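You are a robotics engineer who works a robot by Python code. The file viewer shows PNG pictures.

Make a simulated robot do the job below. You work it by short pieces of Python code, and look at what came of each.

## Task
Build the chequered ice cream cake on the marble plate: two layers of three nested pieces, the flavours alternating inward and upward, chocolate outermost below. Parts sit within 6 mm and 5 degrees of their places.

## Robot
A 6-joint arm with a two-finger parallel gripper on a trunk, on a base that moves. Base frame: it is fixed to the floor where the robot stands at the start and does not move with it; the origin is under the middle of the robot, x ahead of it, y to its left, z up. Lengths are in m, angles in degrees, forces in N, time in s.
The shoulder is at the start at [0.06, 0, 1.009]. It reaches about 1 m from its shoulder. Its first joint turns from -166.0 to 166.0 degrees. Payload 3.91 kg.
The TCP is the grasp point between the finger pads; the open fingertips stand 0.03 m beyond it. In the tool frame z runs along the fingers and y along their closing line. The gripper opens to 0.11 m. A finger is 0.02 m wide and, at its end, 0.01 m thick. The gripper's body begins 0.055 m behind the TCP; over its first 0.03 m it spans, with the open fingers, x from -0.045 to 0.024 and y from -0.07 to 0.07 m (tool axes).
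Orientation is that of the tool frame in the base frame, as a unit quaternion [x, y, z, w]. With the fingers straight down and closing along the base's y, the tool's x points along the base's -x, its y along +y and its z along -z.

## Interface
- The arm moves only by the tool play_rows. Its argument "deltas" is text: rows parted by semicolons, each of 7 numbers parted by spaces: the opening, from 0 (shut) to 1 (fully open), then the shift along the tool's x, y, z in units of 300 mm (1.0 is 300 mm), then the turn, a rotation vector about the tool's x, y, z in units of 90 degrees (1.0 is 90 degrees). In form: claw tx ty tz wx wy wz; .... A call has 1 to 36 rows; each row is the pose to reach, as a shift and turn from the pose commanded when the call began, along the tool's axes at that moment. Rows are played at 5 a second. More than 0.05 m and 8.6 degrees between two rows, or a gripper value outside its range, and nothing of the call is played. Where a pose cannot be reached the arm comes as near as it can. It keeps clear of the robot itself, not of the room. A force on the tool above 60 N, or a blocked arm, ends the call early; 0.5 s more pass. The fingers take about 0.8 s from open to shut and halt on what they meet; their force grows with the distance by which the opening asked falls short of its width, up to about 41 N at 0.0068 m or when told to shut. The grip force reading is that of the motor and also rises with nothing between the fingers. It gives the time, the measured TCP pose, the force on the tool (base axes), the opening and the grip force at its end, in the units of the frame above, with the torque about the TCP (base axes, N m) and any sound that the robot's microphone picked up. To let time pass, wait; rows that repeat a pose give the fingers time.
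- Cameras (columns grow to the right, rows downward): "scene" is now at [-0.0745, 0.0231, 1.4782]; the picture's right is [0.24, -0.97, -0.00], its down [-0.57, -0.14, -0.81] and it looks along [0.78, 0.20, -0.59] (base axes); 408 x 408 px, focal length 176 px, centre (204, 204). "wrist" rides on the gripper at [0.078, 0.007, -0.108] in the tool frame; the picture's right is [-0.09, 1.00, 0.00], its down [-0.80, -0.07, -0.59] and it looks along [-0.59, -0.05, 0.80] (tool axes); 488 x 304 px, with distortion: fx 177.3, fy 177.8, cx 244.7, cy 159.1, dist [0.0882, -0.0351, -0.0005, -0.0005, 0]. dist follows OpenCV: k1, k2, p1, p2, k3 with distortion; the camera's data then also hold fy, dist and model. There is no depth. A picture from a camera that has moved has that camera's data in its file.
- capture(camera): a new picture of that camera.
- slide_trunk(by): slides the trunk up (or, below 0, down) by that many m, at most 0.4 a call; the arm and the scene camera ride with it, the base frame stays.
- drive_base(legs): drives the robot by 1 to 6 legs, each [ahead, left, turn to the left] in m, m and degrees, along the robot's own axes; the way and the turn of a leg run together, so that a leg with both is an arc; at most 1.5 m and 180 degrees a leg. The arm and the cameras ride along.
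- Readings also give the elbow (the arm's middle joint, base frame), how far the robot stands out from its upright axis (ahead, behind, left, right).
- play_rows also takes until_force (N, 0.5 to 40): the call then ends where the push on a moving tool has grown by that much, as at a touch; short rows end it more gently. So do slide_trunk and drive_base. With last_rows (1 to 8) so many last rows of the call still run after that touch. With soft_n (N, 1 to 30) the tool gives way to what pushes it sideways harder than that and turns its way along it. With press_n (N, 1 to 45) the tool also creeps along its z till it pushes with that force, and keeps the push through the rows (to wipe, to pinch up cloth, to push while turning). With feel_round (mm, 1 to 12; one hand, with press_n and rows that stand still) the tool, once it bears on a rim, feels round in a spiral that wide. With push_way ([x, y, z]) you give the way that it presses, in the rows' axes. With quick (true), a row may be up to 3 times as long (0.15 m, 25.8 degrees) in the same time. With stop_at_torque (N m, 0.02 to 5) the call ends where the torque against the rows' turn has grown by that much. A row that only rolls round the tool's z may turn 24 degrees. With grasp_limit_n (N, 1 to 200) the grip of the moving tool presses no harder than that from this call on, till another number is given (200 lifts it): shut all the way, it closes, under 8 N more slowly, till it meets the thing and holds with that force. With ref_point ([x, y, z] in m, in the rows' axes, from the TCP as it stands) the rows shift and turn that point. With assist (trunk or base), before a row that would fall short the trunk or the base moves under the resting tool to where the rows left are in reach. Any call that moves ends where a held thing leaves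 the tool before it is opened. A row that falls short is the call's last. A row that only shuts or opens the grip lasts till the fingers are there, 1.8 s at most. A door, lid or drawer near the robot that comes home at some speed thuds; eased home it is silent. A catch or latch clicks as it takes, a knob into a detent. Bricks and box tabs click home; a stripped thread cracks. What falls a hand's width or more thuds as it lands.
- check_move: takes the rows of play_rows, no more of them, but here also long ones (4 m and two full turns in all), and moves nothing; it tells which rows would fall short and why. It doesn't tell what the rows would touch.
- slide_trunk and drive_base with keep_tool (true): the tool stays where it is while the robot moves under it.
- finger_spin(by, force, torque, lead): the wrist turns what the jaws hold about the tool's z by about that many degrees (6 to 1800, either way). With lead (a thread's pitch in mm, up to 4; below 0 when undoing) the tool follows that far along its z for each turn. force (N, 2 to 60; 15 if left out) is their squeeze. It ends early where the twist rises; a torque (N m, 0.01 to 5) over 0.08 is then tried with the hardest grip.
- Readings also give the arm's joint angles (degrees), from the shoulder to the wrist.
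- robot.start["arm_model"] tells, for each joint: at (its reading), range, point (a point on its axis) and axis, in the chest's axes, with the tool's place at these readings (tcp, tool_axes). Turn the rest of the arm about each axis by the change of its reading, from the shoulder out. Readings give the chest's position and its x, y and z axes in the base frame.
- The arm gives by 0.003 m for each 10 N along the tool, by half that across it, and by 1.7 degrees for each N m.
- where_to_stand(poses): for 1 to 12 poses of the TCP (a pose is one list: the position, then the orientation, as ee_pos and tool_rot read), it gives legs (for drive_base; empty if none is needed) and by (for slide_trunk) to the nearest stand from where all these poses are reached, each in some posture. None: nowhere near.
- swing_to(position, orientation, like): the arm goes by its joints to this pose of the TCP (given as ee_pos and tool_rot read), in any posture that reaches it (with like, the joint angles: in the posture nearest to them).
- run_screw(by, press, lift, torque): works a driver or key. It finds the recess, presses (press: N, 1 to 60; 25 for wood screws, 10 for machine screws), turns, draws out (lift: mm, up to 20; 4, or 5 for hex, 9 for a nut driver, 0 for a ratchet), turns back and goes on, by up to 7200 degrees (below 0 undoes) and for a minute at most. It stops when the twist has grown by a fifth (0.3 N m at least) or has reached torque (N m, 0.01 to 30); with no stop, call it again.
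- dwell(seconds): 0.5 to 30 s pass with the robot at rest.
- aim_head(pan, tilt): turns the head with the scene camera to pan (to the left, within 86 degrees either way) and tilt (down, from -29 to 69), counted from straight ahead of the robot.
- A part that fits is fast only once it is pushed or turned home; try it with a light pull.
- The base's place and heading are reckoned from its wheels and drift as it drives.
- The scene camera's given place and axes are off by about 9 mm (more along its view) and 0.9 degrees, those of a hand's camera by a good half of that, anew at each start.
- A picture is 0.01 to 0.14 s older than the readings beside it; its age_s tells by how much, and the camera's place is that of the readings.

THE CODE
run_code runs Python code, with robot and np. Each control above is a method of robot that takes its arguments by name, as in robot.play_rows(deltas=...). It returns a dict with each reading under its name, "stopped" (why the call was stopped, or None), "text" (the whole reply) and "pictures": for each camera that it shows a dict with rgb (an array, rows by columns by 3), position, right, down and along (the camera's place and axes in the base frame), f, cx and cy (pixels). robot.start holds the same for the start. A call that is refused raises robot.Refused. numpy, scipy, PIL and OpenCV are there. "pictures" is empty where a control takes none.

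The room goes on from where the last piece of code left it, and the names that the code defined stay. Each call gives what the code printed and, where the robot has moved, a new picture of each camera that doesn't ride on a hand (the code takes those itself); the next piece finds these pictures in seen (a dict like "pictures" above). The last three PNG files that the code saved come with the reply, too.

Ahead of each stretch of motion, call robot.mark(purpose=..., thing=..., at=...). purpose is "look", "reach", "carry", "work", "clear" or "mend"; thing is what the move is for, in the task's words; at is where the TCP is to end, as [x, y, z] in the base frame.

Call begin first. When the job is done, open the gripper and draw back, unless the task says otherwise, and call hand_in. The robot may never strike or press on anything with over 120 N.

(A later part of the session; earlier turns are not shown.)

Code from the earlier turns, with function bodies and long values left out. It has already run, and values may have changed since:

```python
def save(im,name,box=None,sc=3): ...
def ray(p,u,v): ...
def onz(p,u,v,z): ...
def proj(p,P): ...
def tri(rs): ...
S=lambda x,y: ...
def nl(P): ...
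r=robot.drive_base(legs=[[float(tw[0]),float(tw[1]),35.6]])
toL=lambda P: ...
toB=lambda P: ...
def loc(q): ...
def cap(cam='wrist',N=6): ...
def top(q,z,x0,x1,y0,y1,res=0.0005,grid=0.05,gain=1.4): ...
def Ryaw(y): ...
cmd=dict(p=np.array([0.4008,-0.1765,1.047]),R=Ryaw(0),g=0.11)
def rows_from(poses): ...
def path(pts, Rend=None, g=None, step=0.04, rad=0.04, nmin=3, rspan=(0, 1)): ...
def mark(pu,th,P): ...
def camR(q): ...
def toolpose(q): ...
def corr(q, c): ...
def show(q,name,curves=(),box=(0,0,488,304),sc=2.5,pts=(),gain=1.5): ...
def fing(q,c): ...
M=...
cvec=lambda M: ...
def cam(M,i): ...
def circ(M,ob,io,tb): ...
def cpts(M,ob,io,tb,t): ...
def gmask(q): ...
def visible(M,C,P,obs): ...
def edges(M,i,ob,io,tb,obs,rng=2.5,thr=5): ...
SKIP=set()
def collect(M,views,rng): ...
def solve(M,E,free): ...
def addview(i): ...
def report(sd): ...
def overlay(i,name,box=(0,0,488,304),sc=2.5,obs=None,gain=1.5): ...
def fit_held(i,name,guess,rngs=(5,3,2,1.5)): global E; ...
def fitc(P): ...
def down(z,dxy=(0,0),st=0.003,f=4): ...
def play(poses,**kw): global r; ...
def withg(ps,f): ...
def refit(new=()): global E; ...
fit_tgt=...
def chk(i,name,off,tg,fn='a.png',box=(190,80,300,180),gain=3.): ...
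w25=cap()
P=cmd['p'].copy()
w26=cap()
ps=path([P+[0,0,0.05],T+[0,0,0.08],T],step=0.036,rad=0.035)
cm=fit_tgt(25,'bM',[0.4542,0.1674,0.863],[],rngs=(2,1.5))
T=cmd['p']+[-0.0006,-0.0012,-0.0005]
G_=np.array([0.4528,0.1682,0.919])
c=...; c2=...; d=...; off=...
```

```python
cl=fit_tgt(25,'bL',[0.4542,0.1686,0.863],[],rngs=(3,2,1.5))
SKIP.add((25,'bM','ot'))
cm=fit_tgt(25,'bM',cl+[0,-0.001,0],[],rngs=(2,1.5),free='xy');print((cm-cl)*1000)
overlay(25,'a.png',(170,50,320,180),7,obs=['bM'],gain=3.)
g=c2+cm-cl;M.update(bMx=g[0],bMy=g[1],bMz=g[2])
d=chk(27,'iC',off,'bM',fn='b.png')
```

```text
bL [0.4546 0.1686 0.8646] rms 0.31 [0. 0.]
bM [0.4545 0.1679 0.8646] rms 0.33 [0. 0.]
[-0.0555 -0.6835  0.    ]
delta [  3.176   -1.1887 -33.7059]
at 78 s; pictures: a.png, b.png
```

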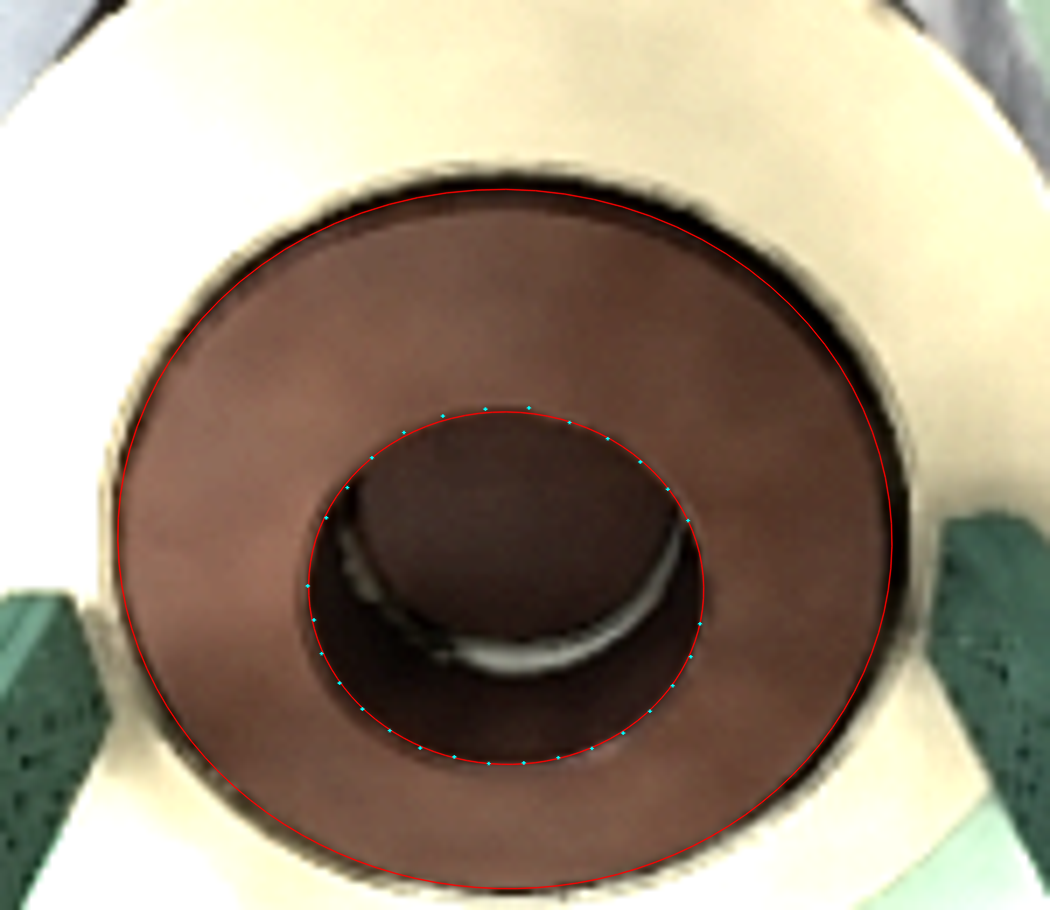

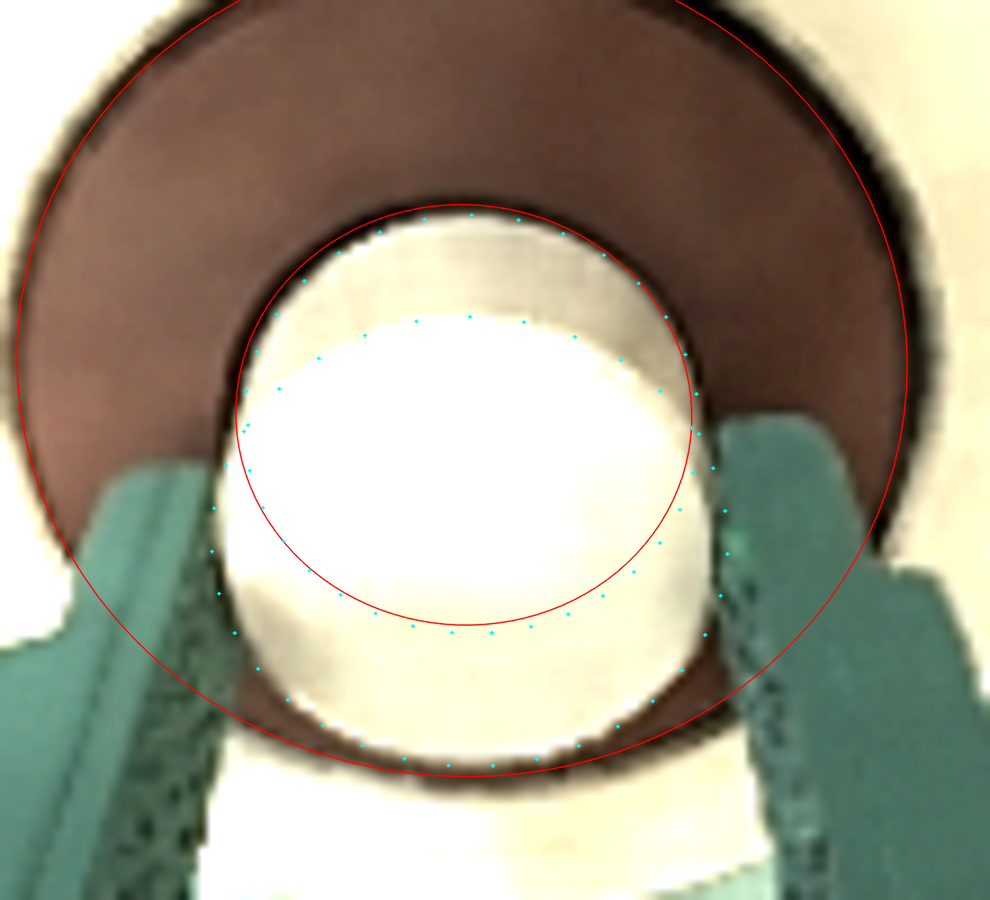

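```python
down(0.8984,(0.0015,-0.0003),st=0.003,f=5)
w29=cap();off=fit_held(28,'iC',off,rngs=(3,2,1.5))
c2=fit_tgt(28,'bL',c2,['iC'],rngs=(3,2,1.5))
g=c2+cm-cl;M.update(bMx=g[0],bMy=g[1],bMz=g[2])
d=chk(28,'iC',off,'bM',gain=1.8)
```

```text
t 79.8 stopped None ee [0.4551 0.1677 0.8986] err [ 0.0008 -0.0002  0.0002] rot err [-0.07  0.14 -0.09] F [ 0.9 -0.4  0.6] T [-0.01 -0.02  0.01] gap 0.0469 11.8 []
held iC off mm [  0.3  -0.2 -25. ] tilt [ 0.15 -1.01] rms 0.32 tool [0.455  0.1661 0.9002]
bL [0.4547 0.1674 0.8646] rms 0.31 [0. 0.]
delta [ -0.6434   0.839  -10.6502]
at 80 s; pictures: scene, a.png
```

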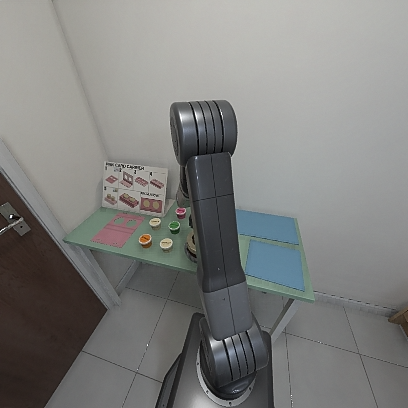

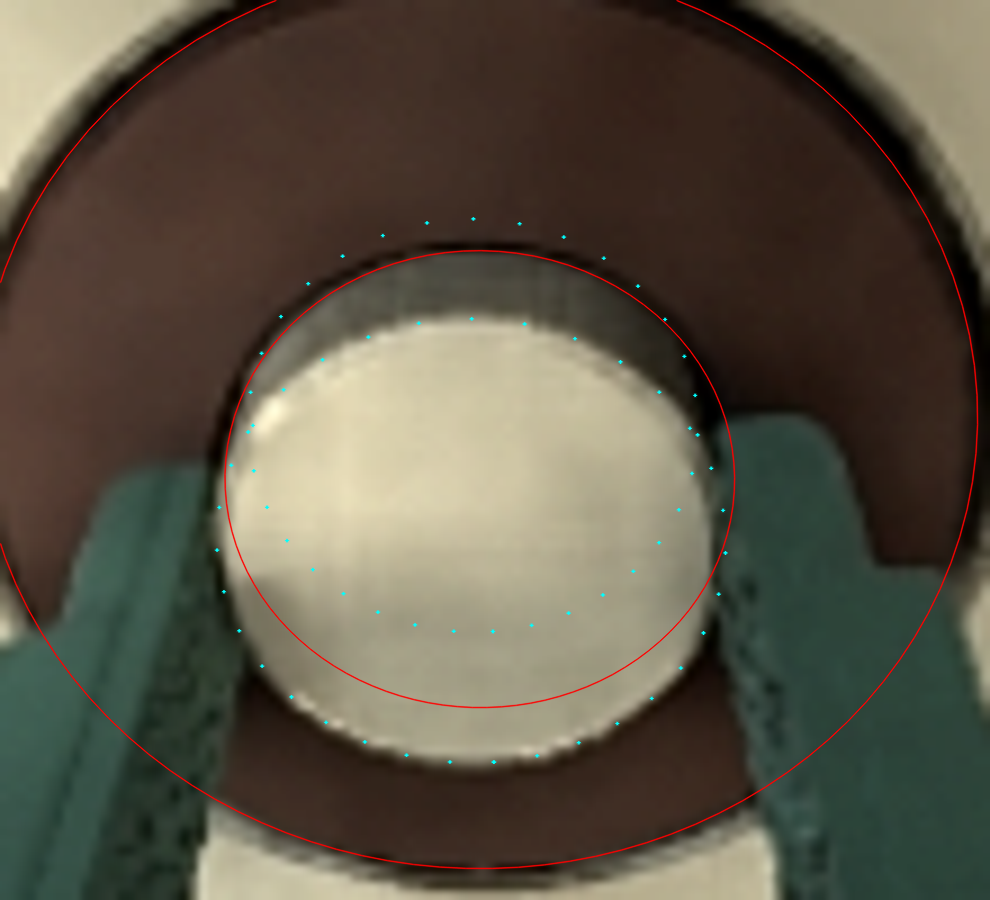

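```python
P=cmd['p'].copy();T=np.array([0.42,0.168,1.01])
mark('clear','vanilla core',T)
play([(P,cmd['R'],0.056)])
w30=cap();show(w30,'a.png',[],(130,10,350,200),5,gain=1.5)
ps=path([P+[0,0,0.05],T],step=0.035)
play(withg(ps,lambda k,P:float(np.interp(k,[1,len(ps)-1],[0.056,0.11]))))
w31=cap();addview(30)
for i in range(80):SKIP.update({(i,'bC','ob')})
SKIP.add((30,'bL','ob'))
c2=fit_tgt(30,'bL',c2,[],rngs=(3,2,1.5),free='xyzab')
cc=fit_tgt(30,'bC',c2,[],rngs=(3,2,1.5))
cp=fit_tgt(30,'qP',[M['pP'+k] for k in 'xyz'],['bL','aL'],rngs=(3,2,1.5),free='xy')
show(w31,'b.png',[],(180,65,310,190),8,gain=1.5);overlay(30,'c.png',obs=['qP','bL'])
```

```text
t 80.6 stopped None ee [0.4555 0.1677 0.9007] err [ 0.0012 -0.0002  0.0023] rot err [-0.07  0.14 -0.09] F [-0.5 -1.2 -1.2] T [ 0.01 -0.01 -0.02] gap 0.0556 0.0 []
t 82.1 stopped None ee [0.419  0.1673 1.0098] err [-0.001  -0.0007 -0.0002] rot err [-0.11  0.04 -0.09] F [ 0.  -0.6  0. ] T [ 0.    0.   -0.03] gap 0.1097 0.1 []
bL [0.4546 0.1676 0.8639] rms 0.29 [0.58 0.18]
bC [0.4542 0.1668 0.8636] rms 0.3 [0. 0.]
qP [0.4535 0.1664 0.8158] rms 0.42 [0. 0.]
at 82 s; pictures: scene, a.png, b.png, c.png
```

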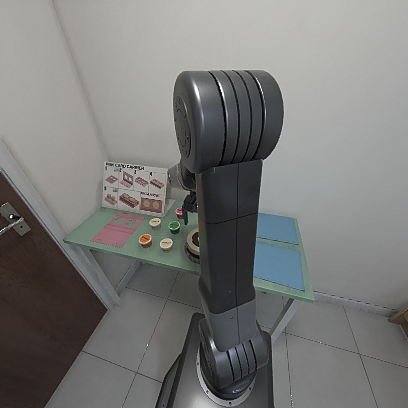

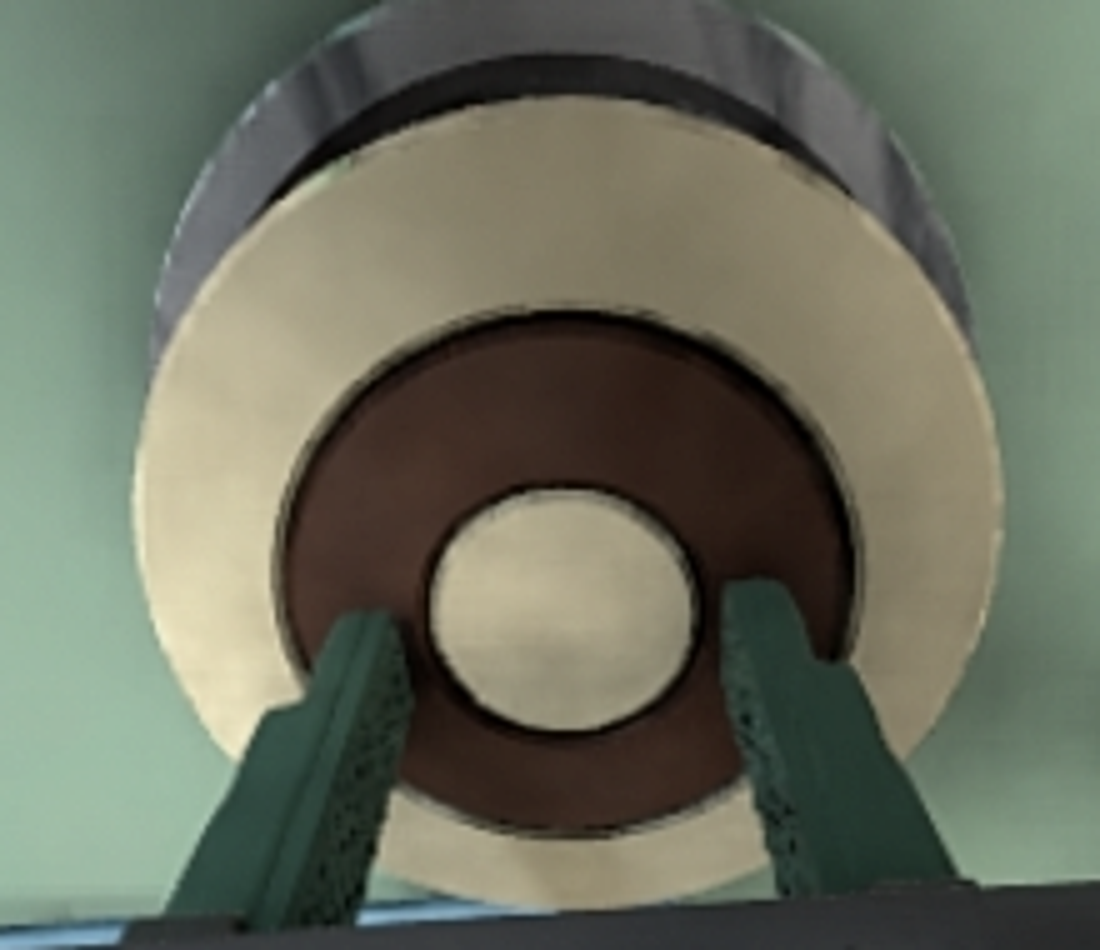

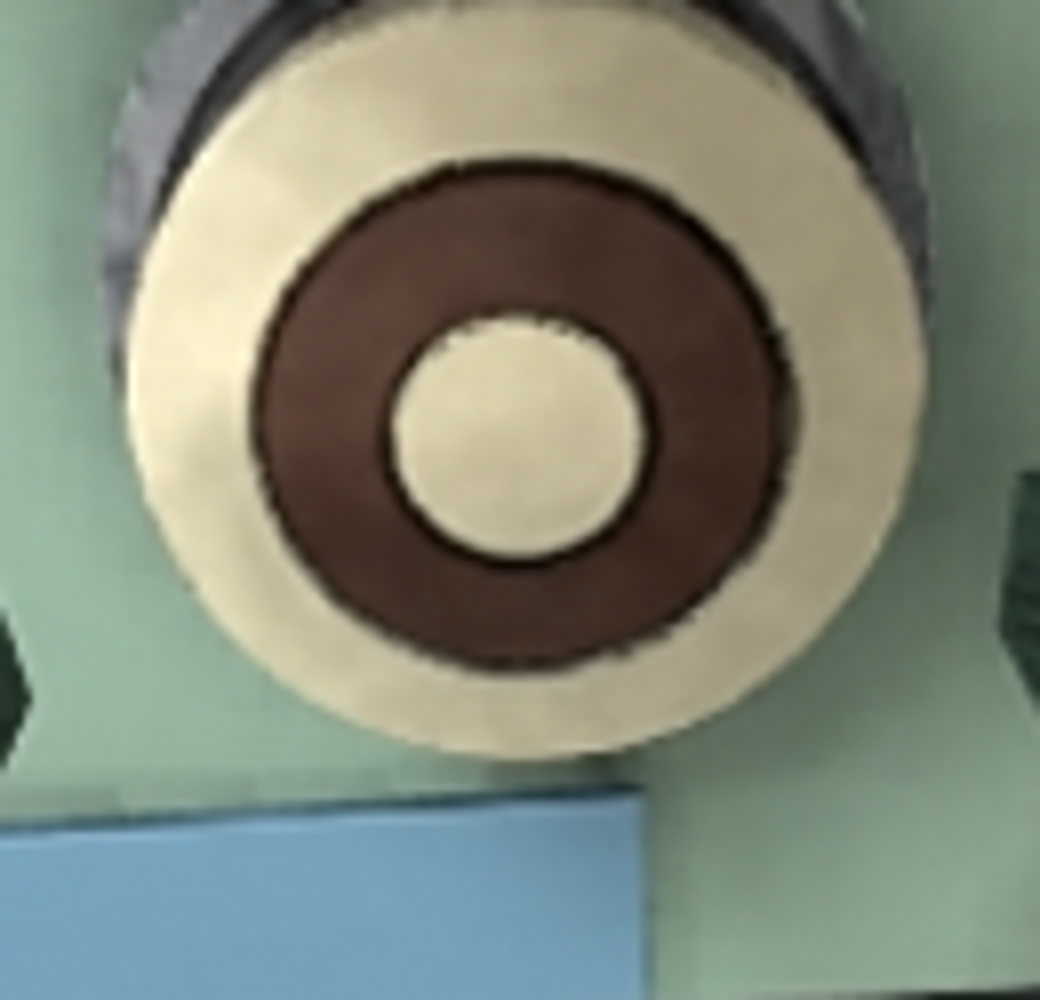

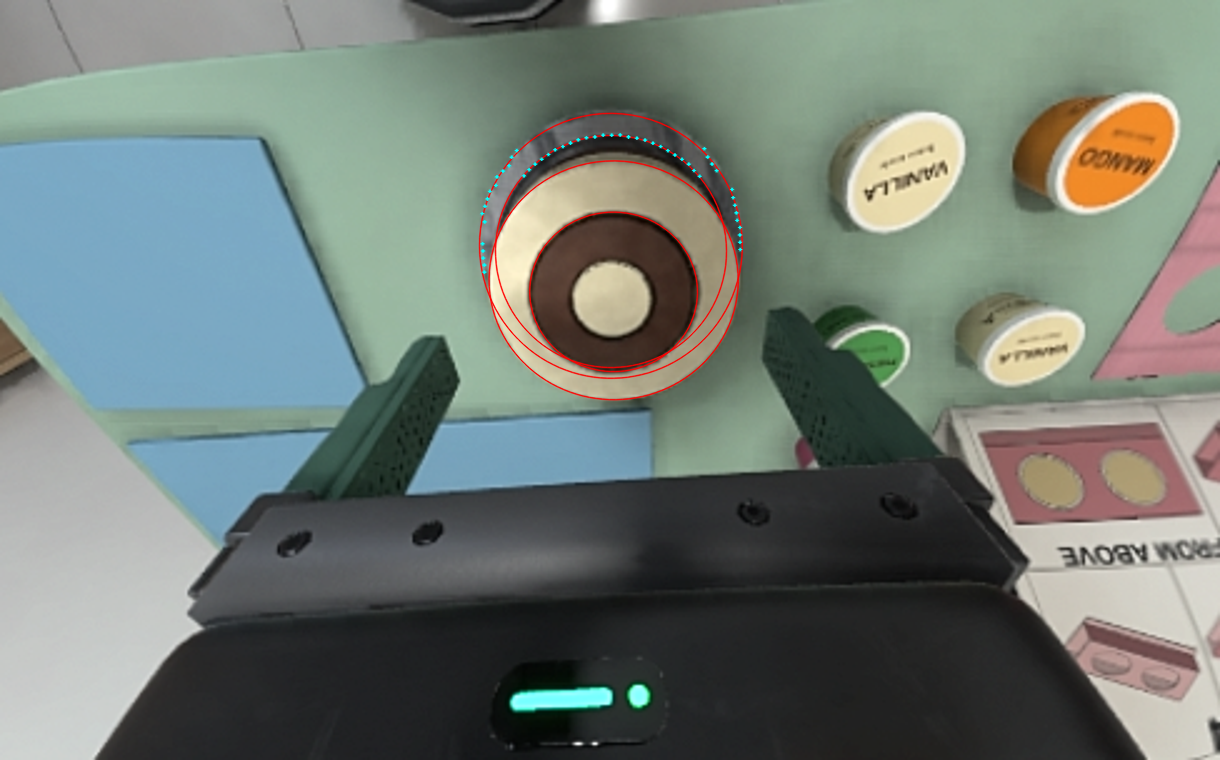

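Request:
hand_in()

```text
Handed in.
```

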